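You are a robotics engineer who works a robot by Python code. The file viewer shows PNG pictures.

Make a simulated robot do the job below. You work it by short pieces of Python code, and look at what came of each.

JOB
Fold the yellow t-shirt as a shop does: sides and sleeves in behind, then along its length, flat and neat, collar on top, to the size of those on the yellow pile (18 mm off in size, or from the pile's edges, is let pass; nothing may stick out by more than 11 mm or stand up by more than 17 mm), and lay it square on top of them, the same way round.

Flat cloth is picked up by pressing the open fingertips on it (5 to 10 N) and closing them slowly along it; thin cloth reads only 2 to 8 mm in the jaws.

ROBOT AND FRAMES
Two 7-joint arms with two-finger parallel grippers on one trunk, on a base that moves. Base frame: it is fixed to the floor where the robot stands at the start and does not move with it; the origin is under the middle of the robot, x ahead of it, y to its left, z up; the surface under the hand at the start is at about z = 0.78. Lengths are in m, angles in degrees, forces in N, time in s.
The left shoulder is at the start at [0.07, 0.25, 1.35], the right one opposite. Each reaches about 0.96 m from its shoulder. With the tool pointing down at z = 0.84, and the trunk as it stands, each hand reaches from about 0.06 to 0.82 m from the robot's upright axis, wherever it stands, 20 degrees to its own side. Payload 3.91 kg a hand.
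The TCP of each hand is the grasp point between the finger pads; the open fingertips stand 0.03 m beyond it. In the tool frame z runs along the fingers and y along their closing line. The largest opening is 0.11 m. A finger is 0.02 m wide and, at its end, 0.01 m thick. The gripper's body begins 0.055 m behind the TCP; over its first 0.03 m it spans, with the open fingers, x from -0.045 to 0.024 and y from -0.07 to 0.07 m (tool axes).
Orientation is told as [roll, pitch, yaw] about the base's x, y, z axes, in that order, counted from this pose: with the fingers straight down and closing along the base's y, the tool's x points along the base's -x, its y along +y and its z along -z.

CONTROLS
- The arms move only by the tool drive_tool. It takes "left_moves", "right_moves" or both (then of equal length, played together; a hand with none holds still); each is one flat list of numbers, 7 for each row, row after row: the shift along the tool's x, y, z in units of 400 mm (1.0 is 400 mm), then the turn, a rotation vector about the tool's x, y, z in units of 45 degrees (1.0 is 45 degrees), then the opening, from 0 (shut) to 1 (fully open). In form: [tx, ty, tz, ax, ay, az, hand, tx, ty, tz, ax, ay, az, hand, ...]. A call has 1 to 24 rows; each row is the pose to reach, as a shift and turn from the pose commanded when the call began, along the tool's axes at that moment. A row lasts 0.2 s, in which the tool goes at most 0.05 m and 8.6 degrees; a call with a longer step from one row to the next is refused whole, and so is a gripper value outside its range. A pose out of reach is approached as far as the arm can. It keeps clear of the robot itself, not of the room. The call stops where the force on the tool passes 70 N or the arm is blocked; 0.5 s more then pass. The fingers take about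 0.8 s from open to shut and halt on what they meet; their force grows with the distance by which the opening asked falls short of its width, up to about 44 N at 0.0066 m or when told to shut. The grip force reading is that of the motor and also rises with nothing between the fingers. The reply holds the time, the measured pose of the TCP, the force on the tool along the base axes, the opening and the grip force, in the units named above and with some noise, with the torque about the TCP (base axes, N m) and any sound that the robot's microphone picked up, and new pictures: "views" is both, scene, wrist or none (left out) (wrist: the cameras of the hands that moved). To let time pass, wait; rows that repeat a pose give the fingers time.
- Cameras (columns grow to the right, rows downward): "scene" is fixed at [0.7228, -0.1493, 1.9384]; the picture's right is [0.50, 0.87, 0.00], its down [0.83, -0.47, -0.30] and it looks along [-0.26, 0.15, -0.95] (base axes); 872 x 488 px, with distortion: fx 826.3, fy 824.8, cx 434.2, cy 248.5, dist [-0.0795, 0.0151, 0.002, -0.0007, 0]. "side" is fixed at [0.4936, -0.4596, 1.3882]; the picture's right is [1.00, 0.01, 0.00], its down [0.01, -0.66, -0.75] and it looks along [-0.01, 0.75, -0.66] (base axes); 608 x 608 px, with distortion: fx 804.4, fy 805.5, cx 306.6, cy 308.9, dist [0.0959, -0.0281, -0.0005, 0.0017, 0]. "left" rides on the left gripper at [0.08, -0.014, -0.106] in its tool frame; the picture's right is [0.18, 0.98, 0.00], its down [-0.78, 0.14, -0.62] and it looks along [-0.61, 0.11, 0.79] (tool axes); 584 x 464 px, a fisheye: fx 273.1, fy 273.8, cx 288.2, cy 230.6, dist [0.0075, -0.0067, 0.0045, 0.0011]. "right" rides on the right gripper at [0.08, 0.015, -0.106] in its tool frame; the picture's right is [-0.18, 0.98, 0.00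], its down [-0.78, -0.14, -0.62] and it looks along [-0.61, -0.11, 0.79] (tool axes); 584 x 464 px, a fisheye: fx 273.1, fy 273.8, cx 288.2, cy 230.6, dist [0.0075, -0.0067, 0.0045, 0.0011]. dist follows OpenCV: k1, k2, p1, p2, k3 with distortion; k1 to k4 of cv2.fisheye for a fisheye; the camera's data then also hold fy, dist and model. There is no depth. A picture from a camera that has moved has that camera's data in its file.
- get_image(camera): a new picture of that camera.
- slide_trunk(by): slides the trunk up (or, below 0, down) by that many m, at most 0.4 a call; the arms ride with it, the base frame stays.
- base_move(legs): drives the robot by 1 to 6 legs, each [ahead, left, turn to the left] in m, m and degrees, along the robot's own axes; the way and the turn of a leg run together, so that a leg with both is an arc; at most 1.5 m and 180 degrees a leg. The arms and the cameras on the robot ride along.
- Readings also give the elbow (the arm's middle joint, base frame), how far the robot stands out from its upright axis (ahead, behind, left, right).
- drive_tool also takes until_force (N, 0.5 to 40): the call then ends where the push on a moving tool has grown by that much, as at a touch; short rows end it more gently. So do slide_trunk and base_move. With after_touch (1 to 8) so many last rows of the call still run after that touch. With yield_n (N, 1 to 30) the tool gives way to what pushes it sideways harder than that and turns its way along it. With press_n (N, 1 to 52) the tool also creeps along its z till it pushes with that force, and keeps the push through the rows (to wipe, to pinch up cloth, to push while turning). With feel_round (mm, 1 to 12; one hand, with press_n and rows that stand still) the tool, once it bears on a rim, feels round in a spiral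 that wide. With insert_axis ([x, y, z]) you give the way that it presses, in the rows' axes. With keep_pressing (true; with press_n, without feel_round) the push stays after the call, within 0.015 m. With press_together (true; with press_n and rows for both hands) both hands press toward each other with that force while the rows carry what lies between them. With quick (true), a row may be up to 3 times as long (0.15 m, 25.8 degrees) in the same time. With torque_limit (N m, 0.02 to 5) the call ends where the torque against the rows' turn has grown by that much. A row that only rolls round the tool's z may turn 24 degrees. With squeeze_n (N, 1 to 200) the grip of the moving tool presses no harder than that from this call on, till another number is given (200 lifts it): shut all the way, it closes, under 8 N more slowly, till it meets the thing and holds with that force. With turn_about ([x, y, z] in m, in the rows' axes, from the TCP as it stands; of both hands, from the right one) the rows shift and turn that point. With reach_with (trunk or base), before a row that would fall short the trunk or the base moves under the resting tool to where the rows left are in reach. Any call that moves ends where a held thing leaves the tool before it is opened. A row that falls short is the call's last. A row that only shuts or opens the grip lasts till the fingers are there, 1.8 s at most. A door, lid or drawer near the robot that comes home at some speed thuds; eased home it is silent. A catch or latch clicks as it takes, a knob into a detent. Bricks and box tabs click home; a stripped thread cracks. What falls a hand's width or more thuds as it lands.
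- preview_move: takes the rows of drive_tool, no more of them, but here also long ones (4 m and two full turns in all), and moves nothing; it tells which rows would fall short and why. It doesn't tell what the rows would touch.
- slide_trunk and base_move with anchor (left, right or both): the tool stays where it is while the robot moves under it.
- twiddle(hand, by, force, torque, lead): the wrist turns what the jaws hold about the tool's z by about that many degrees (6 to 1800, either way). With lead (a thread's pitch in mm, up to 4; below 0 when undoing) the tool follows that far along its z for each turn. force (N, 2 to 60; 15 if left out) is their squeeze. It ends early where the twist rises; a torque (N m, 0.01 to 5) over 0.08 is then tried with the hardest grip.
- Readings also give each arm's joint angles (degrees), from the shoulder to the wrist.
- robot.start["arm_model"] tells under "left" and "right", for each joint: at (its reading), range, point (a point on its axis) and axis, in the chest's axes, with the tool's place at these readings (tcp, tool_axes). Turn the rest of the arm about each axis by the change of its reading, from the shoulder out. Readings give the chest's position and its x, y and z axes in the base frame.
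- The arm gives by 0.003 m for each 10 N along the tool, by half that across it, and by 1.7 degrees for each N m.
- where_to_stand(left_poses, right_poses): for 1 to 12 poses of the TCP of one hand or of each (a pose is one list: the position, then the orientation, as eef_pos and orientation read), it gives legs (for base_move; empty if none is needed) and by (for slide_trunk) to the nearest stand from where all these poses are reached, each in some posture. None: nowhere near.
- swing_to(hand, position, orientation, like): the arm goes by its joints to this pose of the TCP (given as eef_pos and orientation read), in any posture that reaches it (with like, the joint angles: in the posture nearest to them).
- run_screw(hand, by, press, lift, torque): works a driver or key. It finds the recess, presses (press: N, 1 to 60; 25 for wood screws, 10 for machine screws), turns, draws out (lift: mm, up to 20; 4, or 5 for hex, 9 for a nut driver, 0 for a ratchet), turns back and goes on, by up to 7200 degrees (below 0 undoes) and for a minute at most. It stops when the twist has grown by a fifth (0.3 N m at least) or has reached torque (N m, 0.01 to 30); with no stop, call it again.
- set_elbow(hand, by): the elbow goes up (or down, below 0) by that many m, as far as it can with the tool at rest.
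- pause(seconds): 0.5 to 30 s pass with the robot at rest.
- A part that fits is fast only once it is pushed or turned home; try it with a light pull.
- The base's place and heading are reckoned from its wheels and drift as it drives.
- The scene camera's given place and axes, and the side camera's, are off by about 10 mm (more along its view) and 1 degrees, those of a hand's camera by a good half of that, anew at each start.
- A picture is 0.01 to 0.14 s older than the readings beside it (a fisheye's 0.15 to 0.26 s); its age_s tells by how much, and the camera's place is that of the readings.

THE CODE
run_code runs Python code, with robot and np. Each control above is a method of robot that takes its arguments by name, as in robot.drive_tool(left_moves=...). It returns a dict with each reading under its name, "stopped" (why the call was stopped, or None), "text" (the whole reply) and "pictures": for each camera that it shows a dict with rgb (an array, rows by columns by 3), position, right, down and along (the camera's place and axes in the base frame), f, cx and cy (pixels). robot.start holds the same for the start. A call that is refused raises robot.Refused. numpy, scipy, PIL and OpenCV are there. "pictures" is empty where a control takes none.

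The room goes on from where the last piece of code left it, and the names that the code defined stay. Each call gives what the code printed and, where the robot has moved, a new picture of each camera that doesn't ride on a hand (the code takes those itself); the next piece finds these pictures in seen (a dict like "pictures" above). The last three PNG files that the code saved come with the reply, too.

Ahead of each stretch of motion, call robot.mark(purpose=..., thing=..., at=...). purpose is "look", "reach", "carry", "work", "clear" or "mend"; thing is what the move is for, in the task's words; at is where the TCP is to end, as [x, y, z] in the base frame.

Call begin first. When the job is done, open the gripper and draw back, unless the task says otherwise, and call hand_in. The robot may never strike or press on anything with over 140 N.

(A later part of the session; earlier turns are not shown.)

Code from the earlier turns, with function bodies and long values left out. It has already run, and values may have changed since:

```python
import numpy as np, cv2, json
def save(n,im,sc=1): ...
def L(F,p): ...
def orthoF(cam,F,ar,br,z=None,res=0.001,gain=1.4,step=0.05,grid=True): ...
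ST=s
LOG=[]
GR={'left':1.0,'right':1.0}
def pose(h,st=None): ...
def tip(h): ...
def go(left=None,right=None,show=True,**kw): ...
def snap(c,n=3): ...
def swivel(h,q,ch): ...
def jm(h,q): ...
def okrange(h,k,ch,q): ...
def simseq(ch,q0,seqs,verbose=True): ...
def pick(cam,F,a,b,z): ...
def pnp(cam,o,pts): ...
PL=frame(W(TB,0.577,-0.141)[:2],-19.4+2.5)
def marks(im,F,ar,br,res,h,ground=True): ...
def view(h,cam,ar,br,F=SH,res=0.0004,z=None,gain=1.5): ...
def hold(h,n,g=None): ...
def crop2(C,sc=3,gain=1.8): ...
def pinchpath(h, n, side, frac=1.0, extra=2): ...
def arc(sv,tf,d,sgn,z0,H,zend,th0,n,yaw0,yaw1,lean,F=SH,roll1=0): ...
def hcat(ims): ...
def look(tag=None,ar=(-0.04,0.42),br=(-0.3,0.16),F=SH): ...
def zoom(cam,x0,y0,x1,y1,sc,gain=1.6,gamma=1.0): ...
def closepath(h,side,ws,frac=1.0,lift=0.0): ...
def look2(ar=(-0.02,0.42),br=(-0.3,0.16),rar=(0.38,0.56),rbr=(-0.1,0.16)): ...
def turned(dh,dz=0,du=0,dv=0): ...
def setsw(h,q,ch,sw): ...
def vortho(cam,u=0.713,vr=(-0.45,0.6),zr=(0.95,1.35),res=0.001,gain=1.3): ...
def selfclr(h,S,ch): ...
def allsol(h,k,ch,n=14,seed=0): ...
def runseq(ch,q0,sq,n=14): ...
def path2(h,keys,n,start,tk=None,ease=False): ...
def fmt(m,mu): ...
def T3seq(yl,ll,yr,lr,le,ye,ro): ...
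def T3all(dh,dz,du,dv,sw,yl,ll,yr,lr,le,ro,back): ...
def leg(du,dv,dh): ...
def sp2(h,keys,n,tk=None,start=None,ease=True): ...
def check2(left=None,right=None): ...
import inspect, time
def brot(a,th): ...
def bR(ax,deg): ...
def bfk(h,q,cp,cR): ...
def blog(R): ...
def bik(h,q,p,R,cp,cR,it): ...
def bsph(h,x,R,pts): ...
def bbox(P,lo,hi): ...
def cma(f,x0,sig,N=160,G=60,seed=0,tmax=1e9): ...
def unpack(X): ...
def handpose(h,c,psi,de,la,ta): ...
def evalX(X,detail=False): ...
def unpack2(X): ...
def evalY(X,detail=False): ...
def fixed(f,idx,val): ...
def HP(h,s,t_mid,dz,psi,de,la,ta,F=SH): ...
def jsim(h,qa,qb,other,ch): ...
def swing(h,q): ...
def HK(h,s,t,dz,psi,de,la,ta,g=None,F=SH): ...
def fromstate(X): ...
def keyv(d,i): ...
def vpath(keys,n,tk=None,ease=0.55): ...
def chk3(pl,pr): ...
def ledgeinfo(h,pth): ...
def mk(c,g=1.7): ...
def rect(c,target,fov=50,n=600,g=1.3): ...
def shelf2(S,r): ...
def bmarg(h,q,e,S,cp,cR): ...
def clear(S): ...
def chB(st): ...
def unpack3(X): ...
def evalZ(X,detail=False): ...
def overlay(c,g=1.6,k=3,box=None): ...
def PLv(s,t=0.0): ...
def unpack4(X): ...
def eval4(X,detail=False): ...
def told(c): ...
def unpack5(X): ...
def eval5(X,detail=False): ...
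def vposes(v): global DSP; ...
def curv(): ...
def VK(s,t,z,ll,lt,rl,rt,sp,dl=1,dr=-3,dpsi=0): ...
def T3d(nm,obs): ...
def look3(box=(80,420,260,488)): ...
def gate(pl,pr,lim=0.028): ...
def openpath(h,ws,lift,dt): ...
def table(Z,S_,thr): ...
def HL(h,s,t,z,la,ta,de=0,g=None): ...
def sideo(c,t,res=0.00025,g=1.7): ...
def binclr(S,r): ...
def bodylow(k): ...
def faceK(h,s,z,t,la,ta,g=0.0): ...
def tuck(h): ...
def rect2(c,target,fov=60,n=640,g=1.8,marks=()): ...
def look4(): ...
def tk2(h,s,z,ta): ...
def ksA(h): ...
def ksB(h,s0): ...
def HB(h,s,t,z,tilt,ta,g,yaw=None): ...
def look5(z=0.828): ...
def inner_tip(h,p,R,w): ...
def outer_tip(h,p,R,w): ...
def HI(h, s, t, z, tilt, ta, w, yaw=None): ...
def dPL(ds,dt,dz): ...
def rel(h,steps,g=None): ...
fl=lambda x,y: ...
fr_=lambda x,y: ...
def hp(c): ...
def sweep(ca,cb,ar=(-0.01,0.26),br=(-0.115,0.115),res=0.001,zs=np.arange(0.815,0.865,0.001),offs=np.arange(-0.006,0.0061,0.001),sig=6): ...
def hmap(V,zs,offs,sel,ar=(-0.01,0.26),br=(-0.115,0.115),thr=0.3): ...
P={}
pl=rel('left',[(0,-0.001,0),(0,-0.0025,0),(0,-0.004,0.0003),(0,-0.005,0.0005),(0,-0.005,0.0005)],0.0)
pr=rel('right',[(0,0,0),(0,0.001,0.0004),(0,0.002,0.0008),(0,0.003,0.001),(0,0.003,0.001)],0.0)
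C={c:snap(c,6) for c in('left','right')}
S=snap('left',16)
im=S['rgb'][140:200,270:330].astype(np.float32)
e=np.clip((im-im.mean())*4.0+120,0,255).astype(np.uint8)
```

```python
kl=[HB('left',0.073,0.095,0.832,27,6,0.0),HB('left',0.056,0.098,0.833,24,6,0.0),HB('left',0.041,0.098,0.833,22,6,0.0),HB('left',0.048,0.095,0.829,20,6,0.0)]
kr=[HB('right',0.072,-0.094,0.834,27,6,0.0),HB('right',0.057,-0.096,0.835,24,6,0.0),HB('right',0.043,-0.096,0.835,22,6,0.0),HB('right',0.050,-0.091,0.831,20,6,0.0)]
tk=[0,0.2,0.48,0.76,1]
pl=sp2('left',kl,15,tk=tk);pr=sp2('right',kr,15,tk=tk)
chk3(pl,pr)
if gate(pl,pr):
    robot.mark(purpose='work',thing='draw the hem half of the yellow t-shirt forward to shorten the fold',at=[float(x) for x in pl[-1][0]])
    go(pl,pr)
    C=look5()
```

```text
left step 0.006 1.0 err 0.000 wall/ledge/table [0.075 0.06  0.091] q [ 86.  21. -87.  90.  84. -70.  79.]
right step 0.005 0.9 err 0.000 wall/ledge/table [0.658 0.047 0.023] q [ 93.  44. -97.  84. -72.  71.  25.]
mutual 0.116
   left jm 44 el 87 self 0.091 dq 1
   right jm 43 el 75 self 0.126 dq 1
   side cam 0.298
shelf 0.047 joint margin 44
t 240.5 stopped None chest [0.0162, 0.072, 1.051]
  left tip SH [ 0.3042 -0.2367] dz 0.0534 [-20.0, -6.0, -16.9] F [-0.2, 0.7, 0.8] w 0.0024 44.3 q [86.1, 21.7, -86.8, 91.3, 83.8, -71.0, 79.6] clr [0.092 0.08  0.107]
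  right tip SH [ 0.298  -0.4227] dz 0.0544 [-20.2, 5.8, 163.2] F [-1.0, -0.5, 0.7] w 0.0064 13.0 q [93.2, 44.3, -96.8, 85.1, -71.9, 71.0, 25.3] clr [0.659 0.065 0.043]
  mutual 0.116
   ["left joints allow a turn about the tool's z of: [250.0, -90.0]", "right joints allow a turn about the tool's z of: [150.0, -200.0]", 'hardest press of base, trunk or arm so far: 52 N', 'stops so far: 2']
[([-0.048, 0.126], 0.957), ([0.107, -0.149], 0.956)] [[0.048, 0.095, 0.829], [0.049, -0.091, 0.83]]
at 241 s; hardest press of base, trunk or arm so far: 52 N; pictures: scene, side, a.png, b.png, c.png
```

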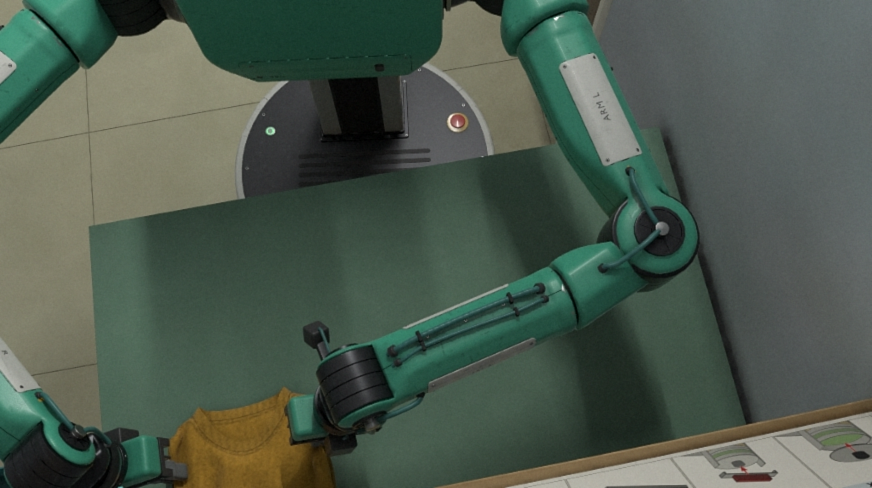

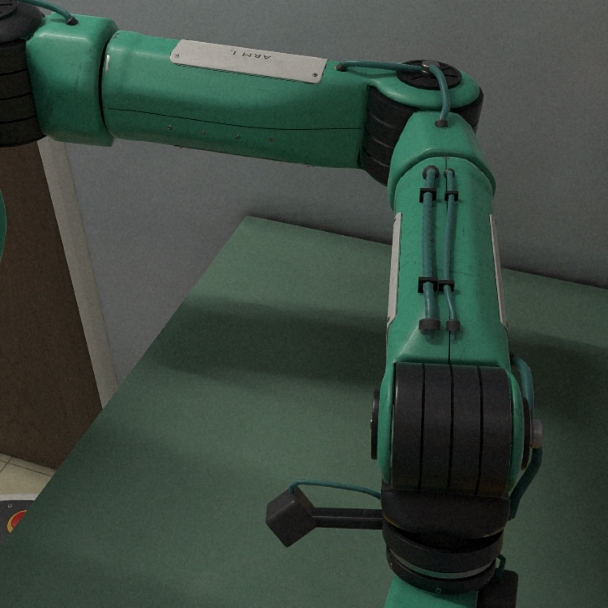

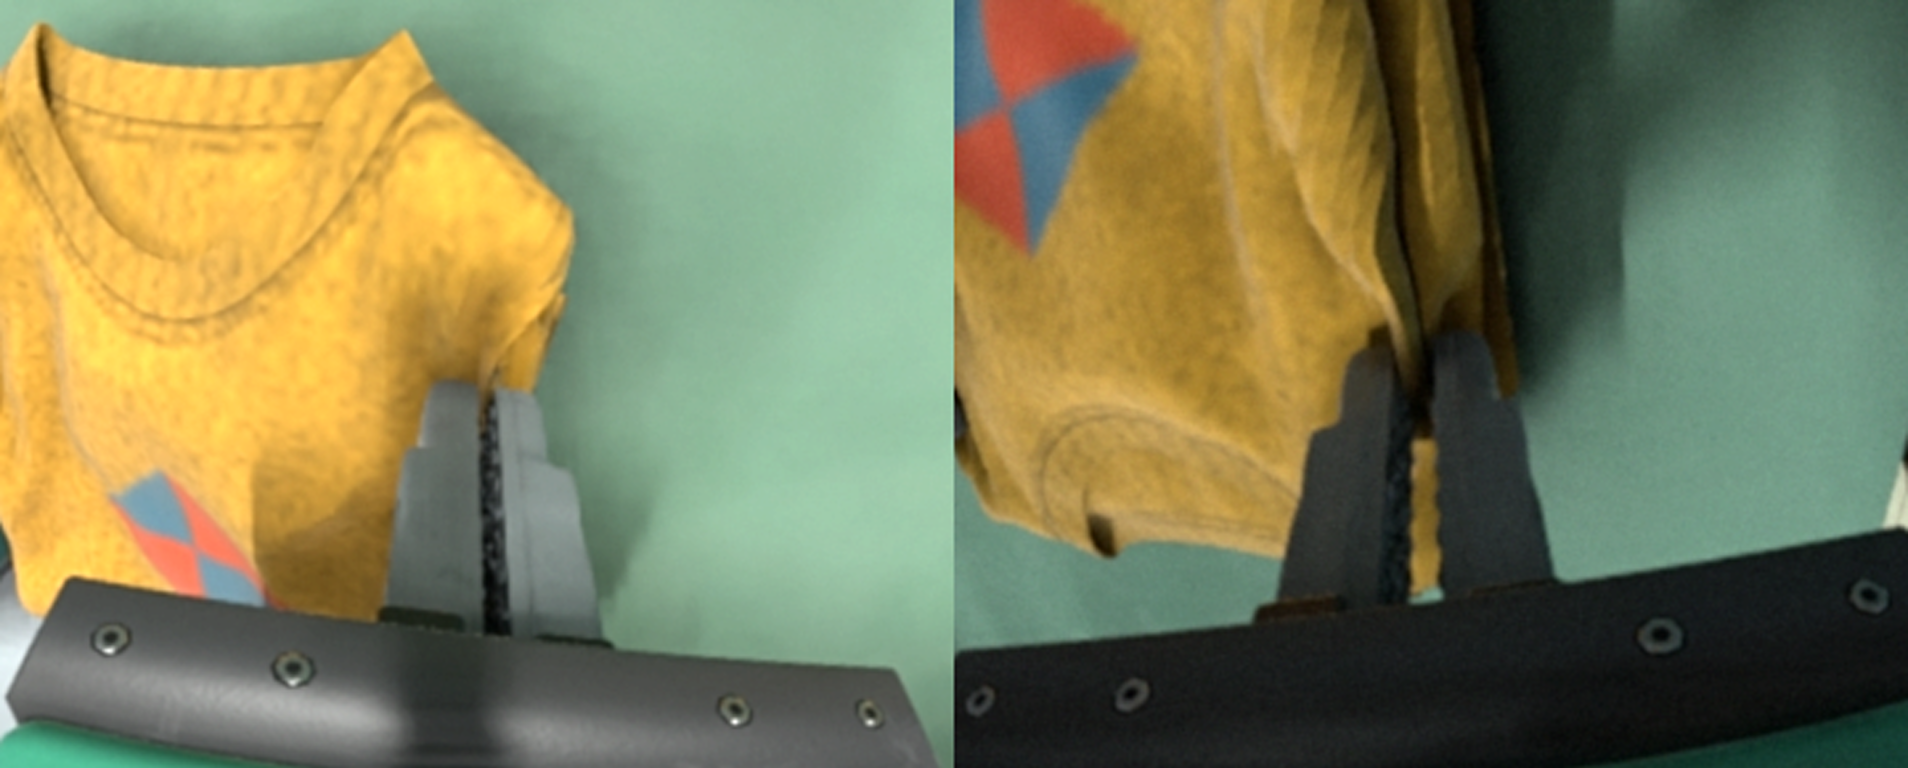

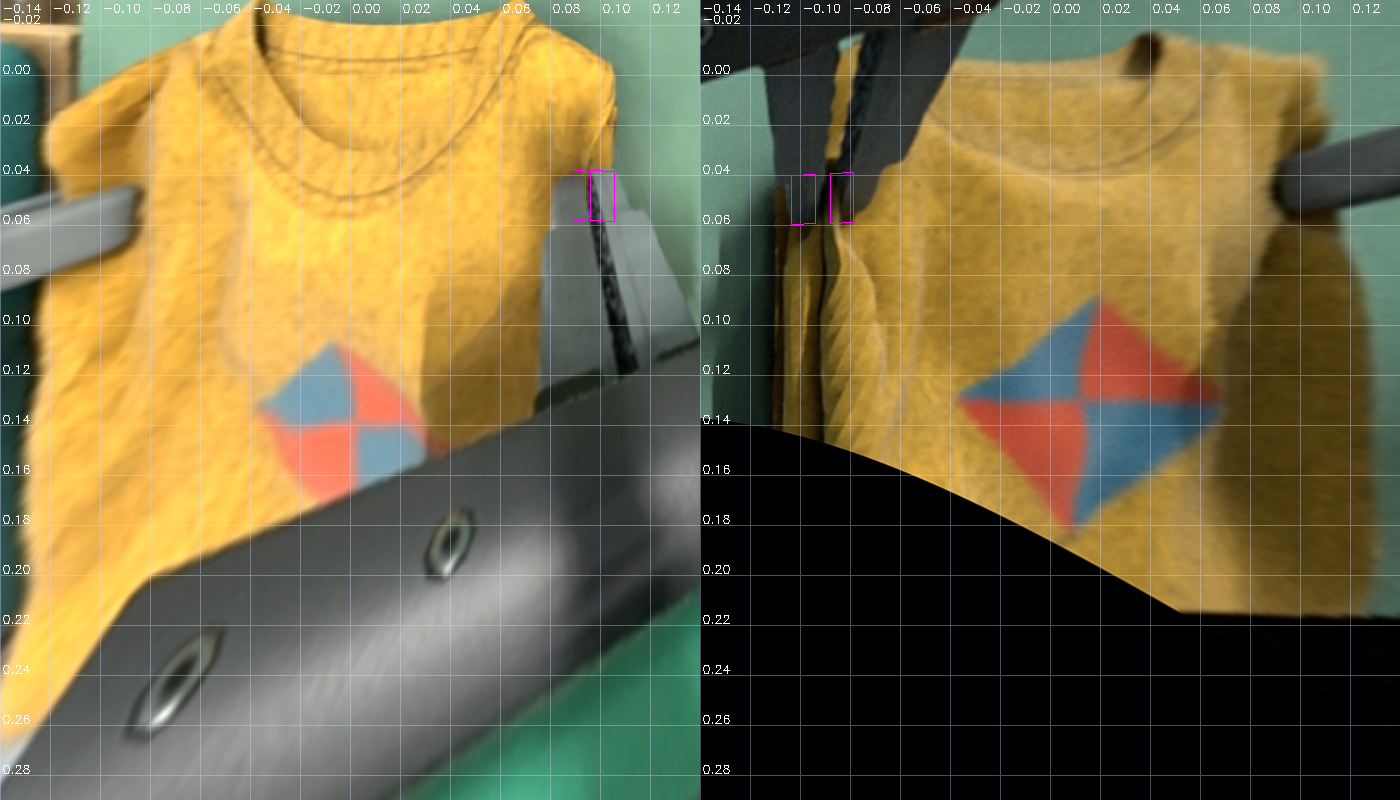

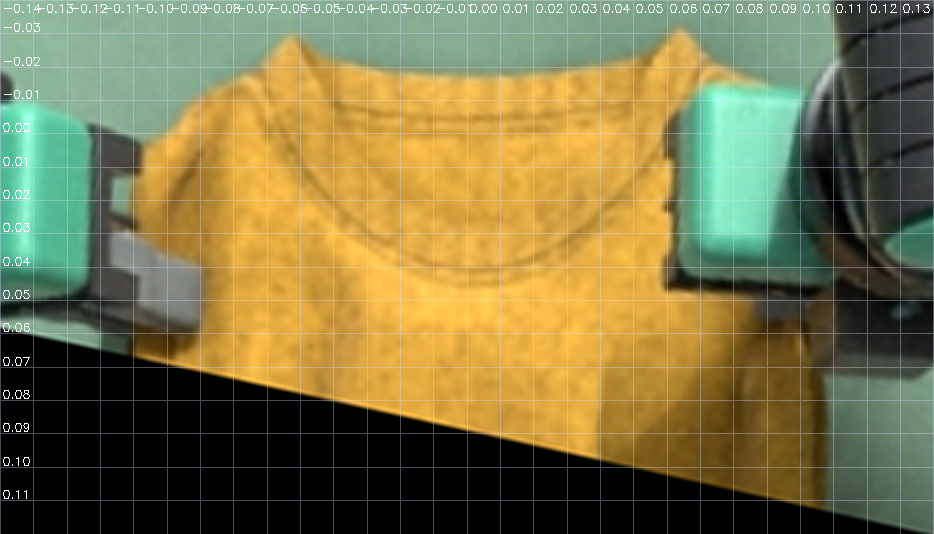

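```python
out={}
for h,sg in(('left',1),('right',-1)):
    p,R=pose(h);w0=max(ST[h+'_grip_width'],0.004);q=inner_tip(h,p,R,w0);s0,t0=L(PL,q)
    a=[HI(h,s0,t0-sg*0.0015*f,q[2]+0.002*f,20,6,w0+0.010*f) for f in(0.35,0.8,1,1)]
    k1=HB(h,s0,t0+sg*0.013,q[2]+0.028,20,7,w0+0.012)
    if h=='left':
        ks=[k1,HB(h,0.045,0.135,0.885,16,12,0.02),HB(h,0.035,0.165,0.90,12,16,0.02)]
    else:
        ks=[k1,HB(h,0.11,-0.06,0.885,11,28,0.07),HB(h,0.182,0.002,0.868,0,46,0.11)]
    out[h]=a+sp2(h,ks,15,tk=[0,0.25,0.62,1],start=a[-1])
chk3(out['left'],out['right'])
e=[HB('right',0.182,0.002,0.835,0,46,0.11),HB('right',0.212,0.002,0.835,0,46,0.11)]
chk3(out['left']+[out['left'][-1]]*2,out['right']+e)
print([round(bodylow(k),3) for k in out['right']+e])
```

```text
left step 0.009 1.5 err 0.000 wall/ledge/table [0.047 0.069 0.105] q [ 95.  28. -88. 103.  80. -80.  85.]
right step 0.021 5.2 err 0.000 wall/ledge/table [0.605 0.031 0.04 ] q [  97.   29. -104.   89. -126.   53.   66.]
mutual 0.057
   left jm 34 el 90 self 0.090 dq 1
   right jm 37 el 83 self 0.106 dq 6
   side cam 0.255
left step 0.009 1.5 err 0.000 wall/ledge/table [0.047 0.069 0.105] q [ 95.  28. -88. 103.  80. -80.  85.]
right step 0.033 5.2 err 0.000 wall/ledge/table [0.604 0.031 0.04 ] q [  93.   26. -105.   82. -127.   49.   64.]
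mutual 0.057
   left jm 34 el 90 self 0.090 dq 1
   right jm 34 el 81 self 0.101 dq 6
   side cam 0.255
[np.float64(0.93), np.float64(0.93), np.float64(0.93), np.float64(0.93), np.float64(0.935), np.float64(0.941), np.float64(0.948), np.float64(0.955), np.float64(0.959), np.float64(0.961), np.float64(0.958), np.float64(0.955), np.float64(0.949), np.float64(0.941), np.float64(0.932), np.float64(0.913), np.float64(0.906), np.float64(0.9), np.float64(0.895), np.float64(0.862), np.float64(0.862)]
at 241 s; hardest press of base, trunk or arm so far: 52 N; pictures: none, as the robot has not moved
```

```python
out={}
for h,sg in(('left',1),('right',-1)):
    p,R=pose(h);w0=max(ST[h+'_grip_width'],0.004);q=inner_tip(h,p,R,w0);s0,t0=L(PL,q)
    a=[HI(h,s0,t0-sg*0.0015*f,q[2]+0.002*f,20,6,w0+0.010*f) for f in(0.35,0.8,1,1)]
    k1=HB(h,s0,t0+sg*0.013,q[2]+0.028,20,8,w0+0.012)
    if h=='left':
        ks=[k1,HB(h,0.047,0.135,0.88,16,12,0.02),HB(h,0.045,0.16,0.895,12,15,0.02)]
    else:
        ks=[k1,HB(h,0.105,-0.06,0.88,11,30,0.07),HB(h,0.180,0.002,0.868,0,47,0.11)]
    out[h]=a+sp2(h,ks,15,tk=[0,0.25,0.62,1],start=a[-1])
chk3(out['left'],out['right'])
if gate(out['left'],out['right'],0.03):
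    robot.mark(purpose='reach',thing='top half of the folded yellow t-shirt, near the fold',at=[float(x) for x in out['right'][-1][0]])
    go(out['left'],out['right'])
    def look6():
        time.sleep(0.6)
        C={c:snap(c,6) for c in('left','right','scene')}
        print(np.round(L(PL,C['right']['position']),3),round(C['right']['position'][2],3),np.round([*L(PL,tip('right')),tip('right')[2]],4))
        save('a.png',np.hstack([np.clip(C['left']['rgb'][0:310,40:400]*1.8,0,255),np.clip(C['right']['rgb'][70:380,110:470]*2.2,0,255)]).astype(np.uint8),2.65)
        save('b.png',orthoF(C['right'],PL,(0.12,0.29),(-0.14,0.14),z=0.825,res=0.00025,step=0.01,gain=2.2))
        save('c.png',orthoF(C['left'],PL,(-0.05,0.15),(-0.14,0.14),z=0.822,res=0.0003,step=0.01,gain=1.8))
        return C
    C=look6()
```

```text
left step 0.008 1.3 err 0.000 wall/ledge/table [0.053 0.072 0.105] q [ 94.  27. -88. 100.  81. -80.  83.]
right step 0.020 5.5 err 0.000 wall/ledge/table [0.605 0.038 0.04 ] q [  96.   30. -103.   90. -128.   53.   67.]
mutual 0.052
   left jm 35 el 90 self 0.089 dq 1
   right jm 35 el 83 self 0.107 dq 6
   side cam 0.262
shelf 0.038 joint margin 35
t 245.3 stopped None chest [0.017, 0.0729, 1.0514]
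  left tip SH [ 0.3038 -0.1714] dz 0.1184 [-12.4, -14.9, -17.1] F [0.2, 0.0, 0.0] w 0.0185 0.0 q [94.4, 27.8, -87.7, 101.5, 80.9, -79.6, 83.8] clr [0.049 0.102 0.18 ]
  right tip SH [ 0.4332 -0.3351] dz 0.0924 [0.5, 47.3, 163.3] F [-0.3, -0.9, -1.9] w 0.11 0.0 q [95.9, 30.0, -103.0, 91.5, -129.3, 54.2, 68.0] clr [0.603 0.048 0.122]
  mutual 0.052
   ["left joints allow a turn about the tool's z of: [250.0, -90.0]", "right joints allow a turn about the tool's z of: [150.0, -270.0]", 'hardest press of base, trunk or arm so far: 52 N', 'stops so far: 2']
[ 0.131 -0.01 ] 1.01 [0.1809 0.0018 0.8683]
at 245 s; hardest press of base, trunk or arm so far: 52 N; pictures: scene, side, a.png, b.png, c.png
```

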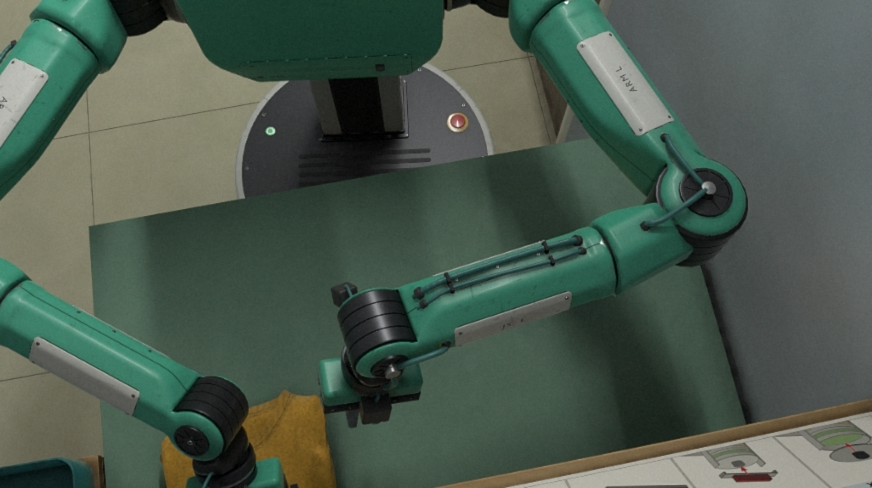

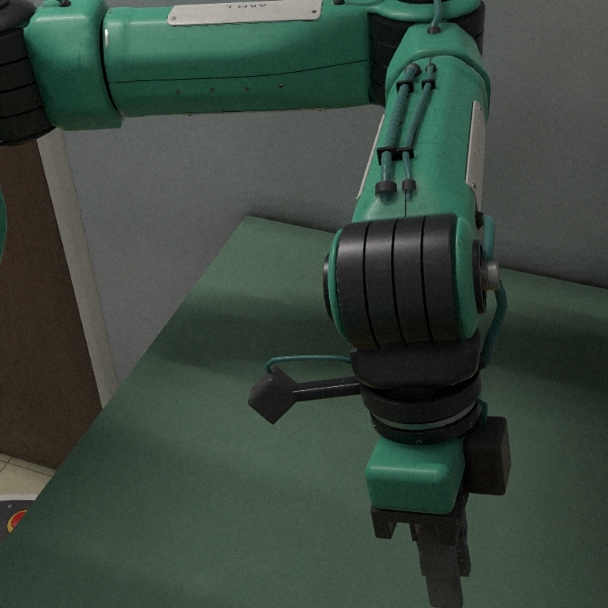

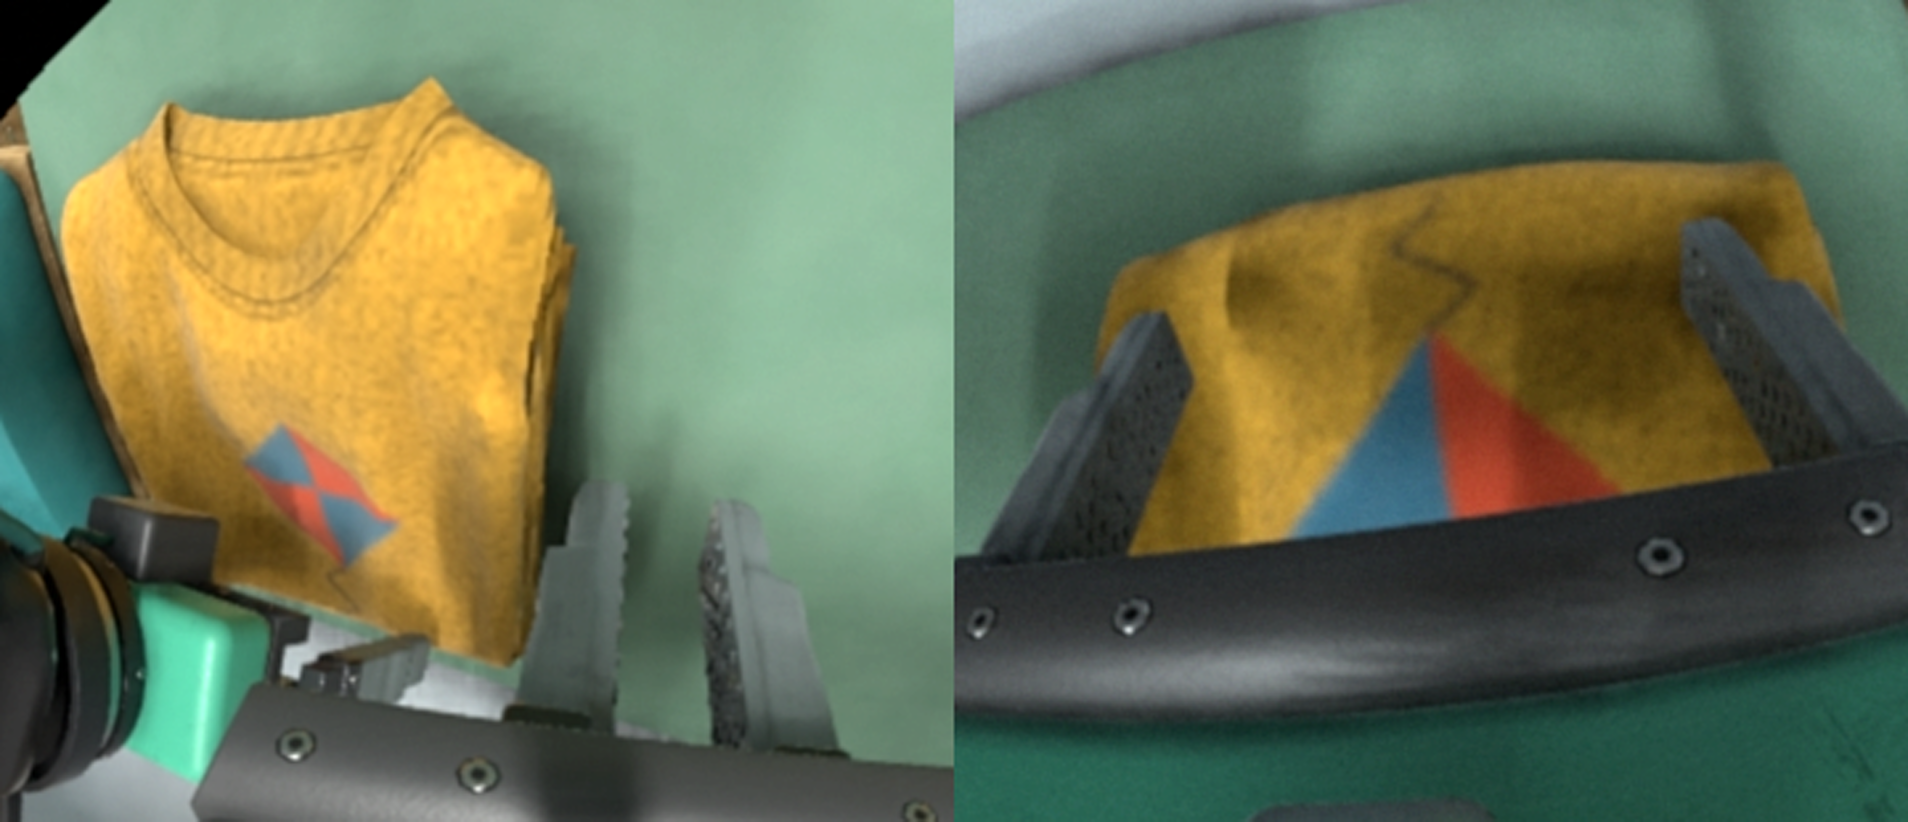

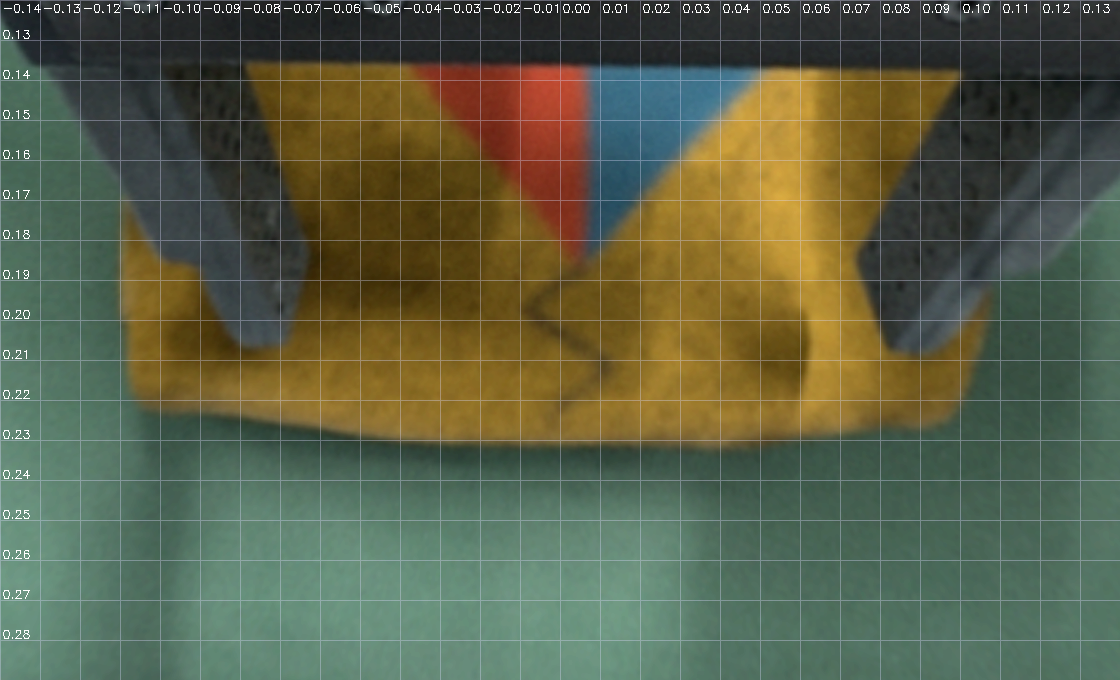

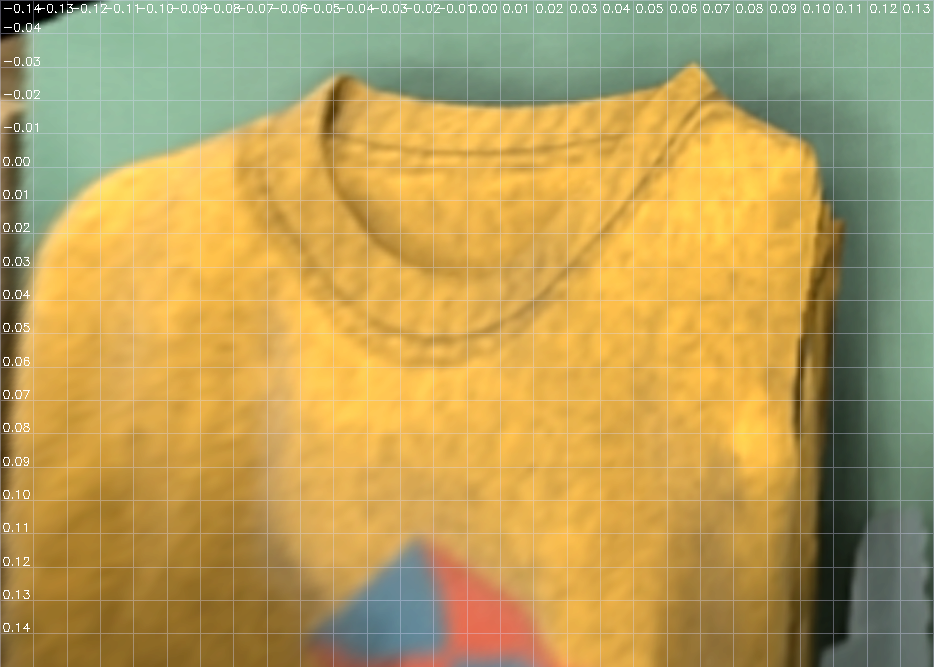

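```python
ks=[HB('right',0.176,0.002,0.852,0,47,0.11),HB('right',0.174,0.002,0.8325,0,47,0.11)]
pr=sp2('right',ks,9,tk=[0,0.35,1],ease=False)
robot.mark(purpose='reach',thing='top half of the folded yellow t-shirt, near the fold',at=[float(x) for x in pr[-1][0]])
go(None,pr,until_force=3.5)
print(np.round([*L(PL,tip('right')),tip('right')[2]],4),ST['right_force'],ST['right_ft_torque'])
```

```text
t 248.3 stopped stopped in row 9 (right hand): the force on the tool changed by as much as was asked; the commanded pose now lies on the row's line, as far along as the tool got chest [0.0169, 0.0728, 1.046]
  left tip SH [ 0.3039 -0.1712] dz 0.1188 [-12.4, -14.9, -17.1] F [0.1, 0.2, -0.2] w 0.0185 0.0 q [95.0, 27.7, -87.7, 101.3, 81.5, -79.8, 83.7] clr [0.05  0.102 0.18 ]
  right tip SH [ 0.4264 -0.335 ] dz 0.0590 [-0.1, 47.2, 162.8] F [0.0, -0.7, 0.5] w 0.11 0.2 q [93.9, 30.4, -104.3, 92.3, -132.4, 52.9, 70.9] clr [0.605 0.082 0.089]
  mutual 0.055
   ["right joints allow a turn about the tool's z of: [150.0, -270.0]", 'hardest press of base, trunk or arm so far: 52 N', 'stops so far: 2', "stopped in row 9 (right hand): the force on the tool changed by as much as was asked; the commanded pose now lies on the row's line, as far along as the tool got"]
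[0.1741 0.0016 0.8348] [0.0, -0.7, 0.5] [-0.03, -0.24, 0.07]
at 248 s; hardest press of base, trunk or arm so far: 52 N; pictures: scene, side
```

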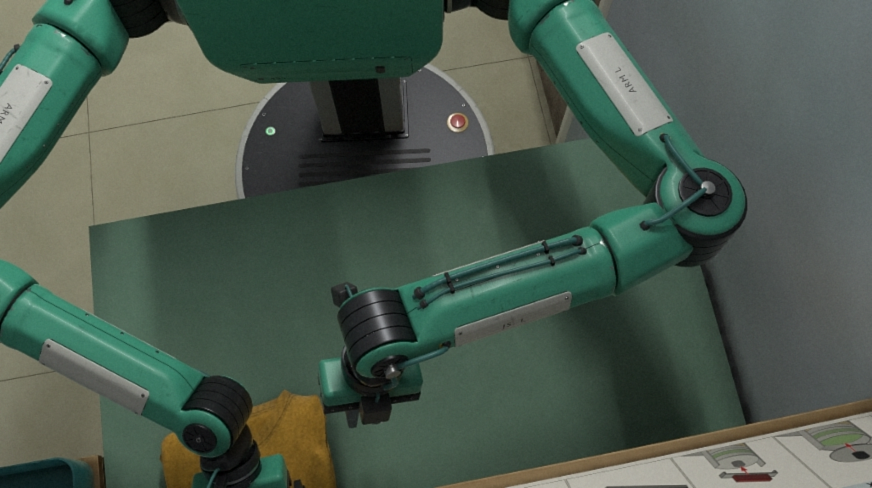

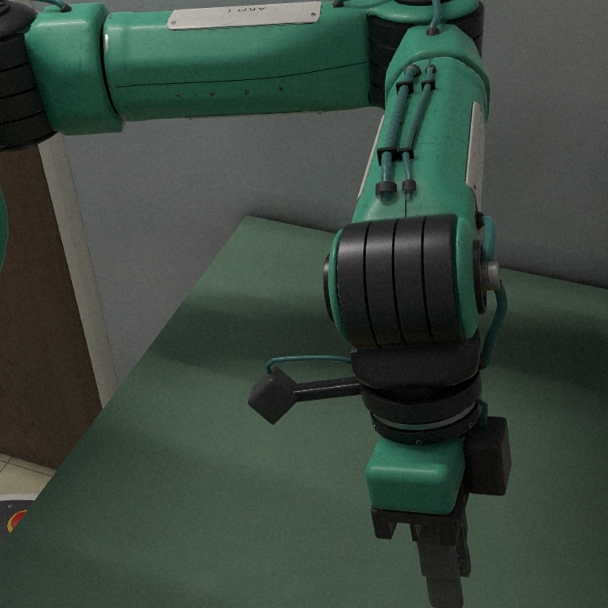

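```python
print(LOG[-2]['right_ft_torque'],LOG[-2]['right_force'])
f=np.array([0.0,0.08,0.22,0.4,0.6,0.8,0.93,1,1])
pr=rel('right',[(0.018*x,0,-0.001) for x in f])
robot.mark(purpose='work',thing='stroke the top half of the yellow t-shirt back to shorten the fold',at=[float(x) for x in pr[-1][0]])
go(None,pr)
print(ST['right_ft_torque'])
C=look6()
```

```text
[0.03, -0.2, 0.09] [-0.3, -0.9, -1.9]
t 250.1 stopped None chest [0.0166, 0.073, 1.0461]
  left tip SH [ 0.3037 -0.1713] dz 0.1185 [-12.4, -15.0, -17.1] F [0.1, 0.1, -0.1] w 0.0185 0.1 q [95.0, 27.7, -87.7, 101.3, 81.5, -79.8, 83.7] clr [0.05  0.103 0.18 ]
  right tip SH [ 0.4428 -0.3359] dz 0.0581 [-0.1, 47.0, 162.7] F [-2.5, 0.3, 1.8] w 0.11 0.1 q [93.5, 28.7, -103.9, 88.5, -131.0, 51.7, 68.7] clr [0.604 0.081 0.089]
  mutual 0.055
   ["right joints allow a turn about the tool's z of: [150.0, -270.0]", 'hardest press of base, trunk or arm so far: 52 N', 'stops so far: 2']
[-0.07, -0.15, 0.0]
[ 0.142 -0.011] 0.976 [0.1906 0.0014 0.8339]
at 250 s; hardest press of base, trunk or arm so far: 52 N; pictures: scene, side, a.png, b.png, c.png
```

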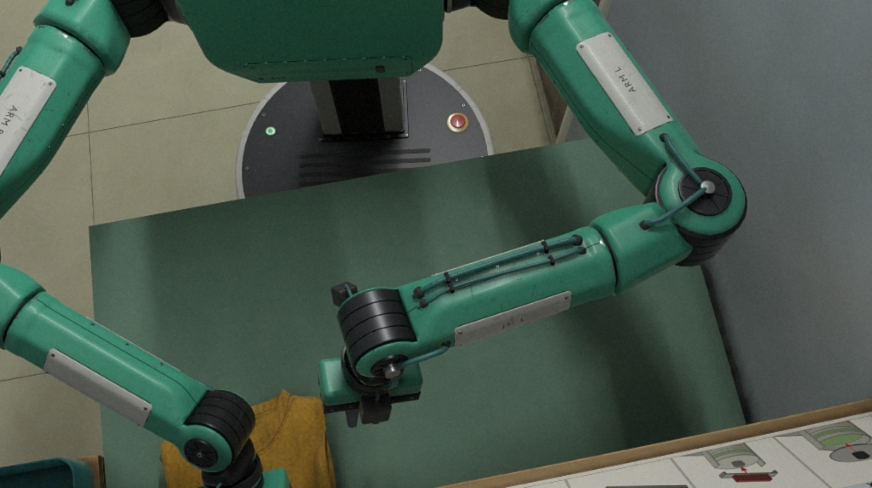

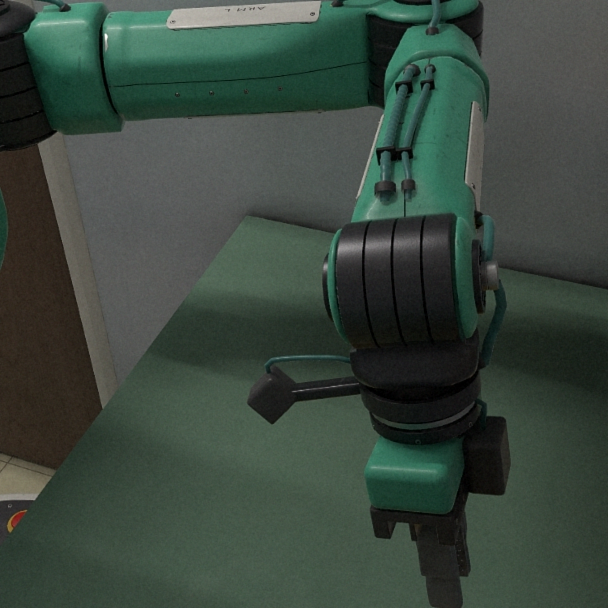

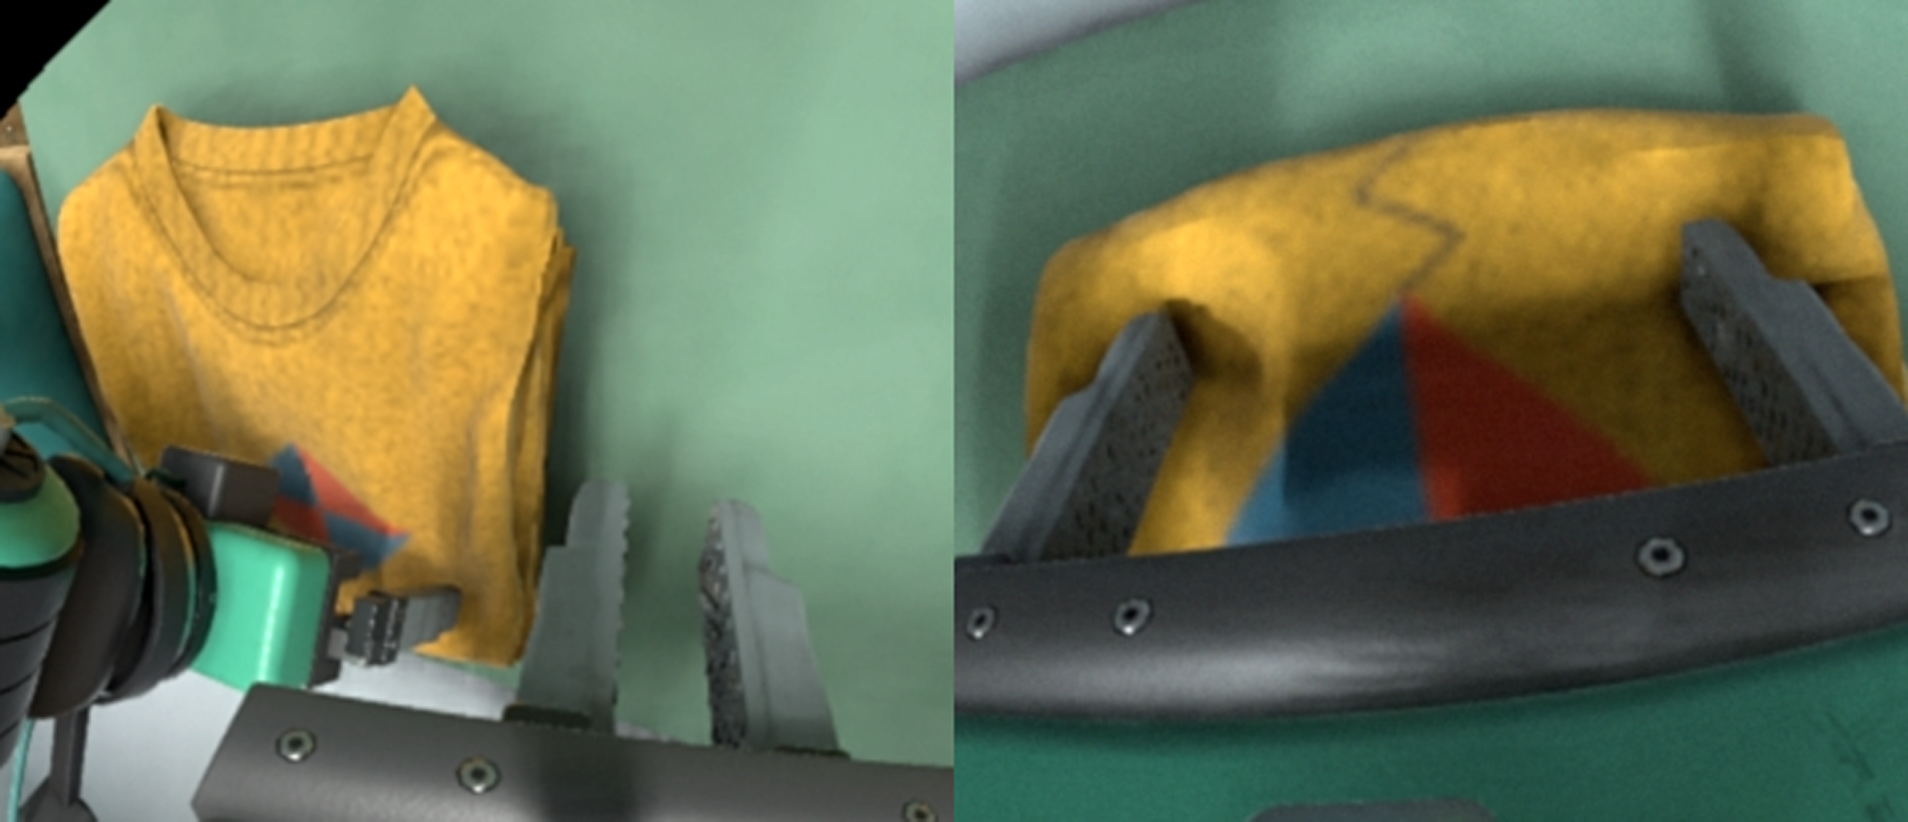

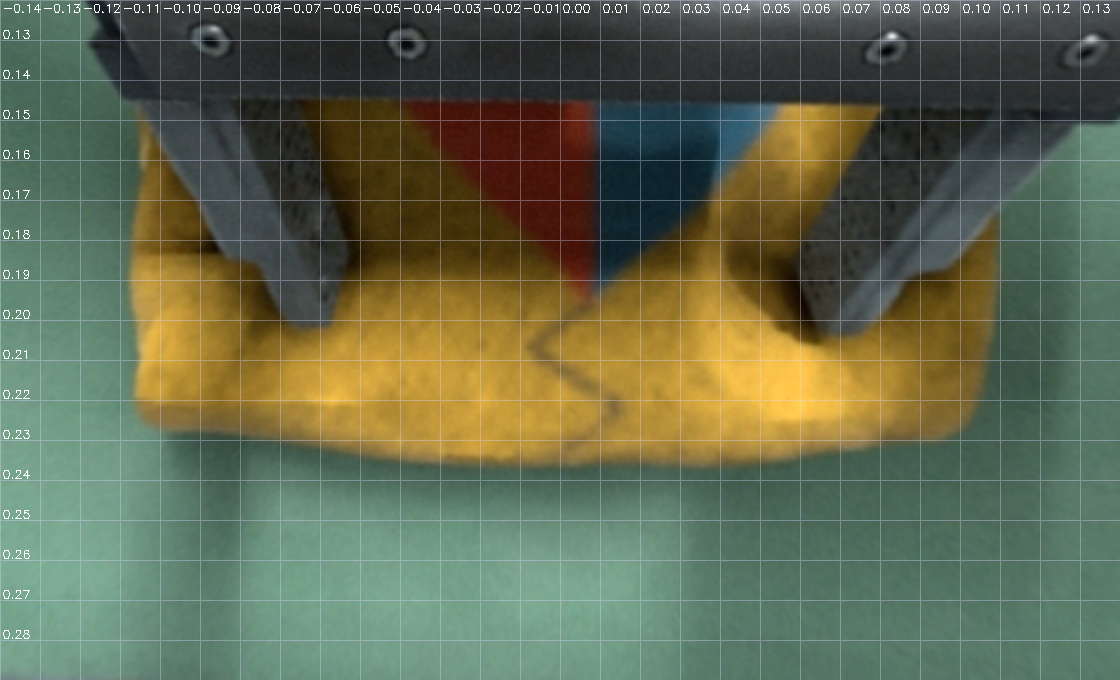

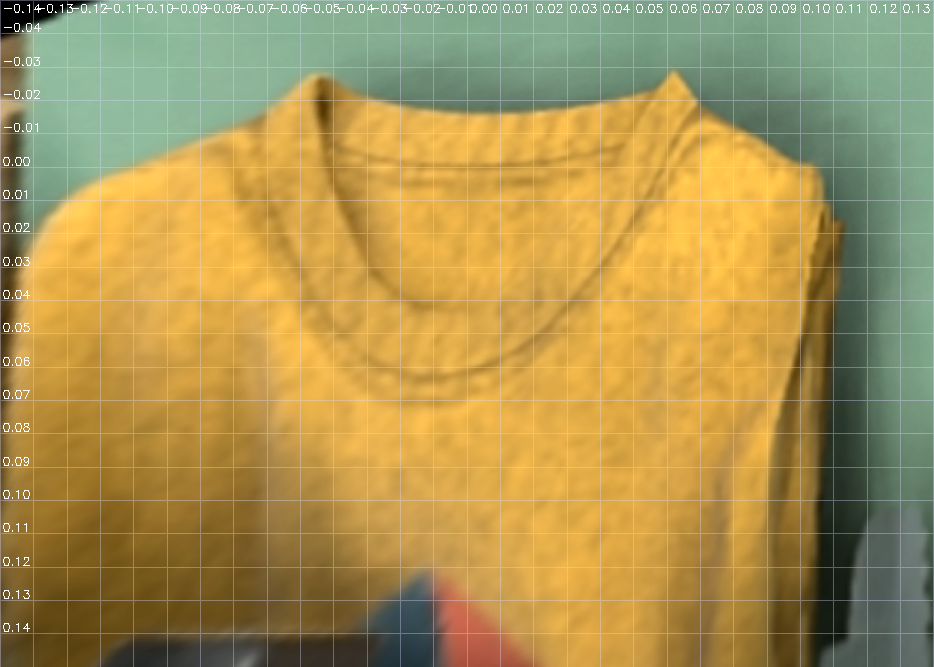

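```python
f=np.array([0.08,0.22,0.4,0.6,0.8,0.93,1,1])
pr=[HB('right',0.1906+0.020*x,0.0014,0.8339-0.0005*min(1,3*x),-0.1-0.7*min(1,3*x),47,0.11) for x in f]
robot.mark(purpose='work',thing='stroke the top half of the yellow t-shirt back to shorten the fold',at=[float(x) for x in pr[-1][0]])
if gate(None,pr):
    go(None,pr)
    print(ST['right_ft_torque'])
    C=look6()
```

```text
shelf 0.085 joint margin 34
t 251.9 stopped None chest [0.0165, 0.073, 1.0461]
  left tip SH [ 0.3035 -0.1712] dz 0.1186 [-12.4, -15.0, -17.1] F [0.1, 0.1, -0.1] w 0.0185 0.0 q [95.0, 27.7, -87.7, 101.3, 81.5, -79.8, 83.7] clr [0.05  0.103 0.18 ]
  right tip SH [ 0.463 -0.336] dz 0.0575 [0.5, 46.8, 163.2] F [-3.2, 0.1, 2.0] w 0.11 0.1 q [93.1, 26.4, -103.6, 83.8, -129.0, 50.6, 65.7] clr [0.601 0.082 0.089]
  mutual 0.054
   ["right joints allow a turn about the tool's z of: [150.0, -260.0]", 'hardest press of base, trunk or arm so far: 52 N', 'stops so far: 2']
[0.04, -0.17, 0.1]
[ 0.162 -0.009] 0.975 [0.2108 0.0021 0.8334]
at 253 s; hardest press of base, trunk or arm so far: 52 N; pictures: scene, side, a.png, b.png, c.png
```

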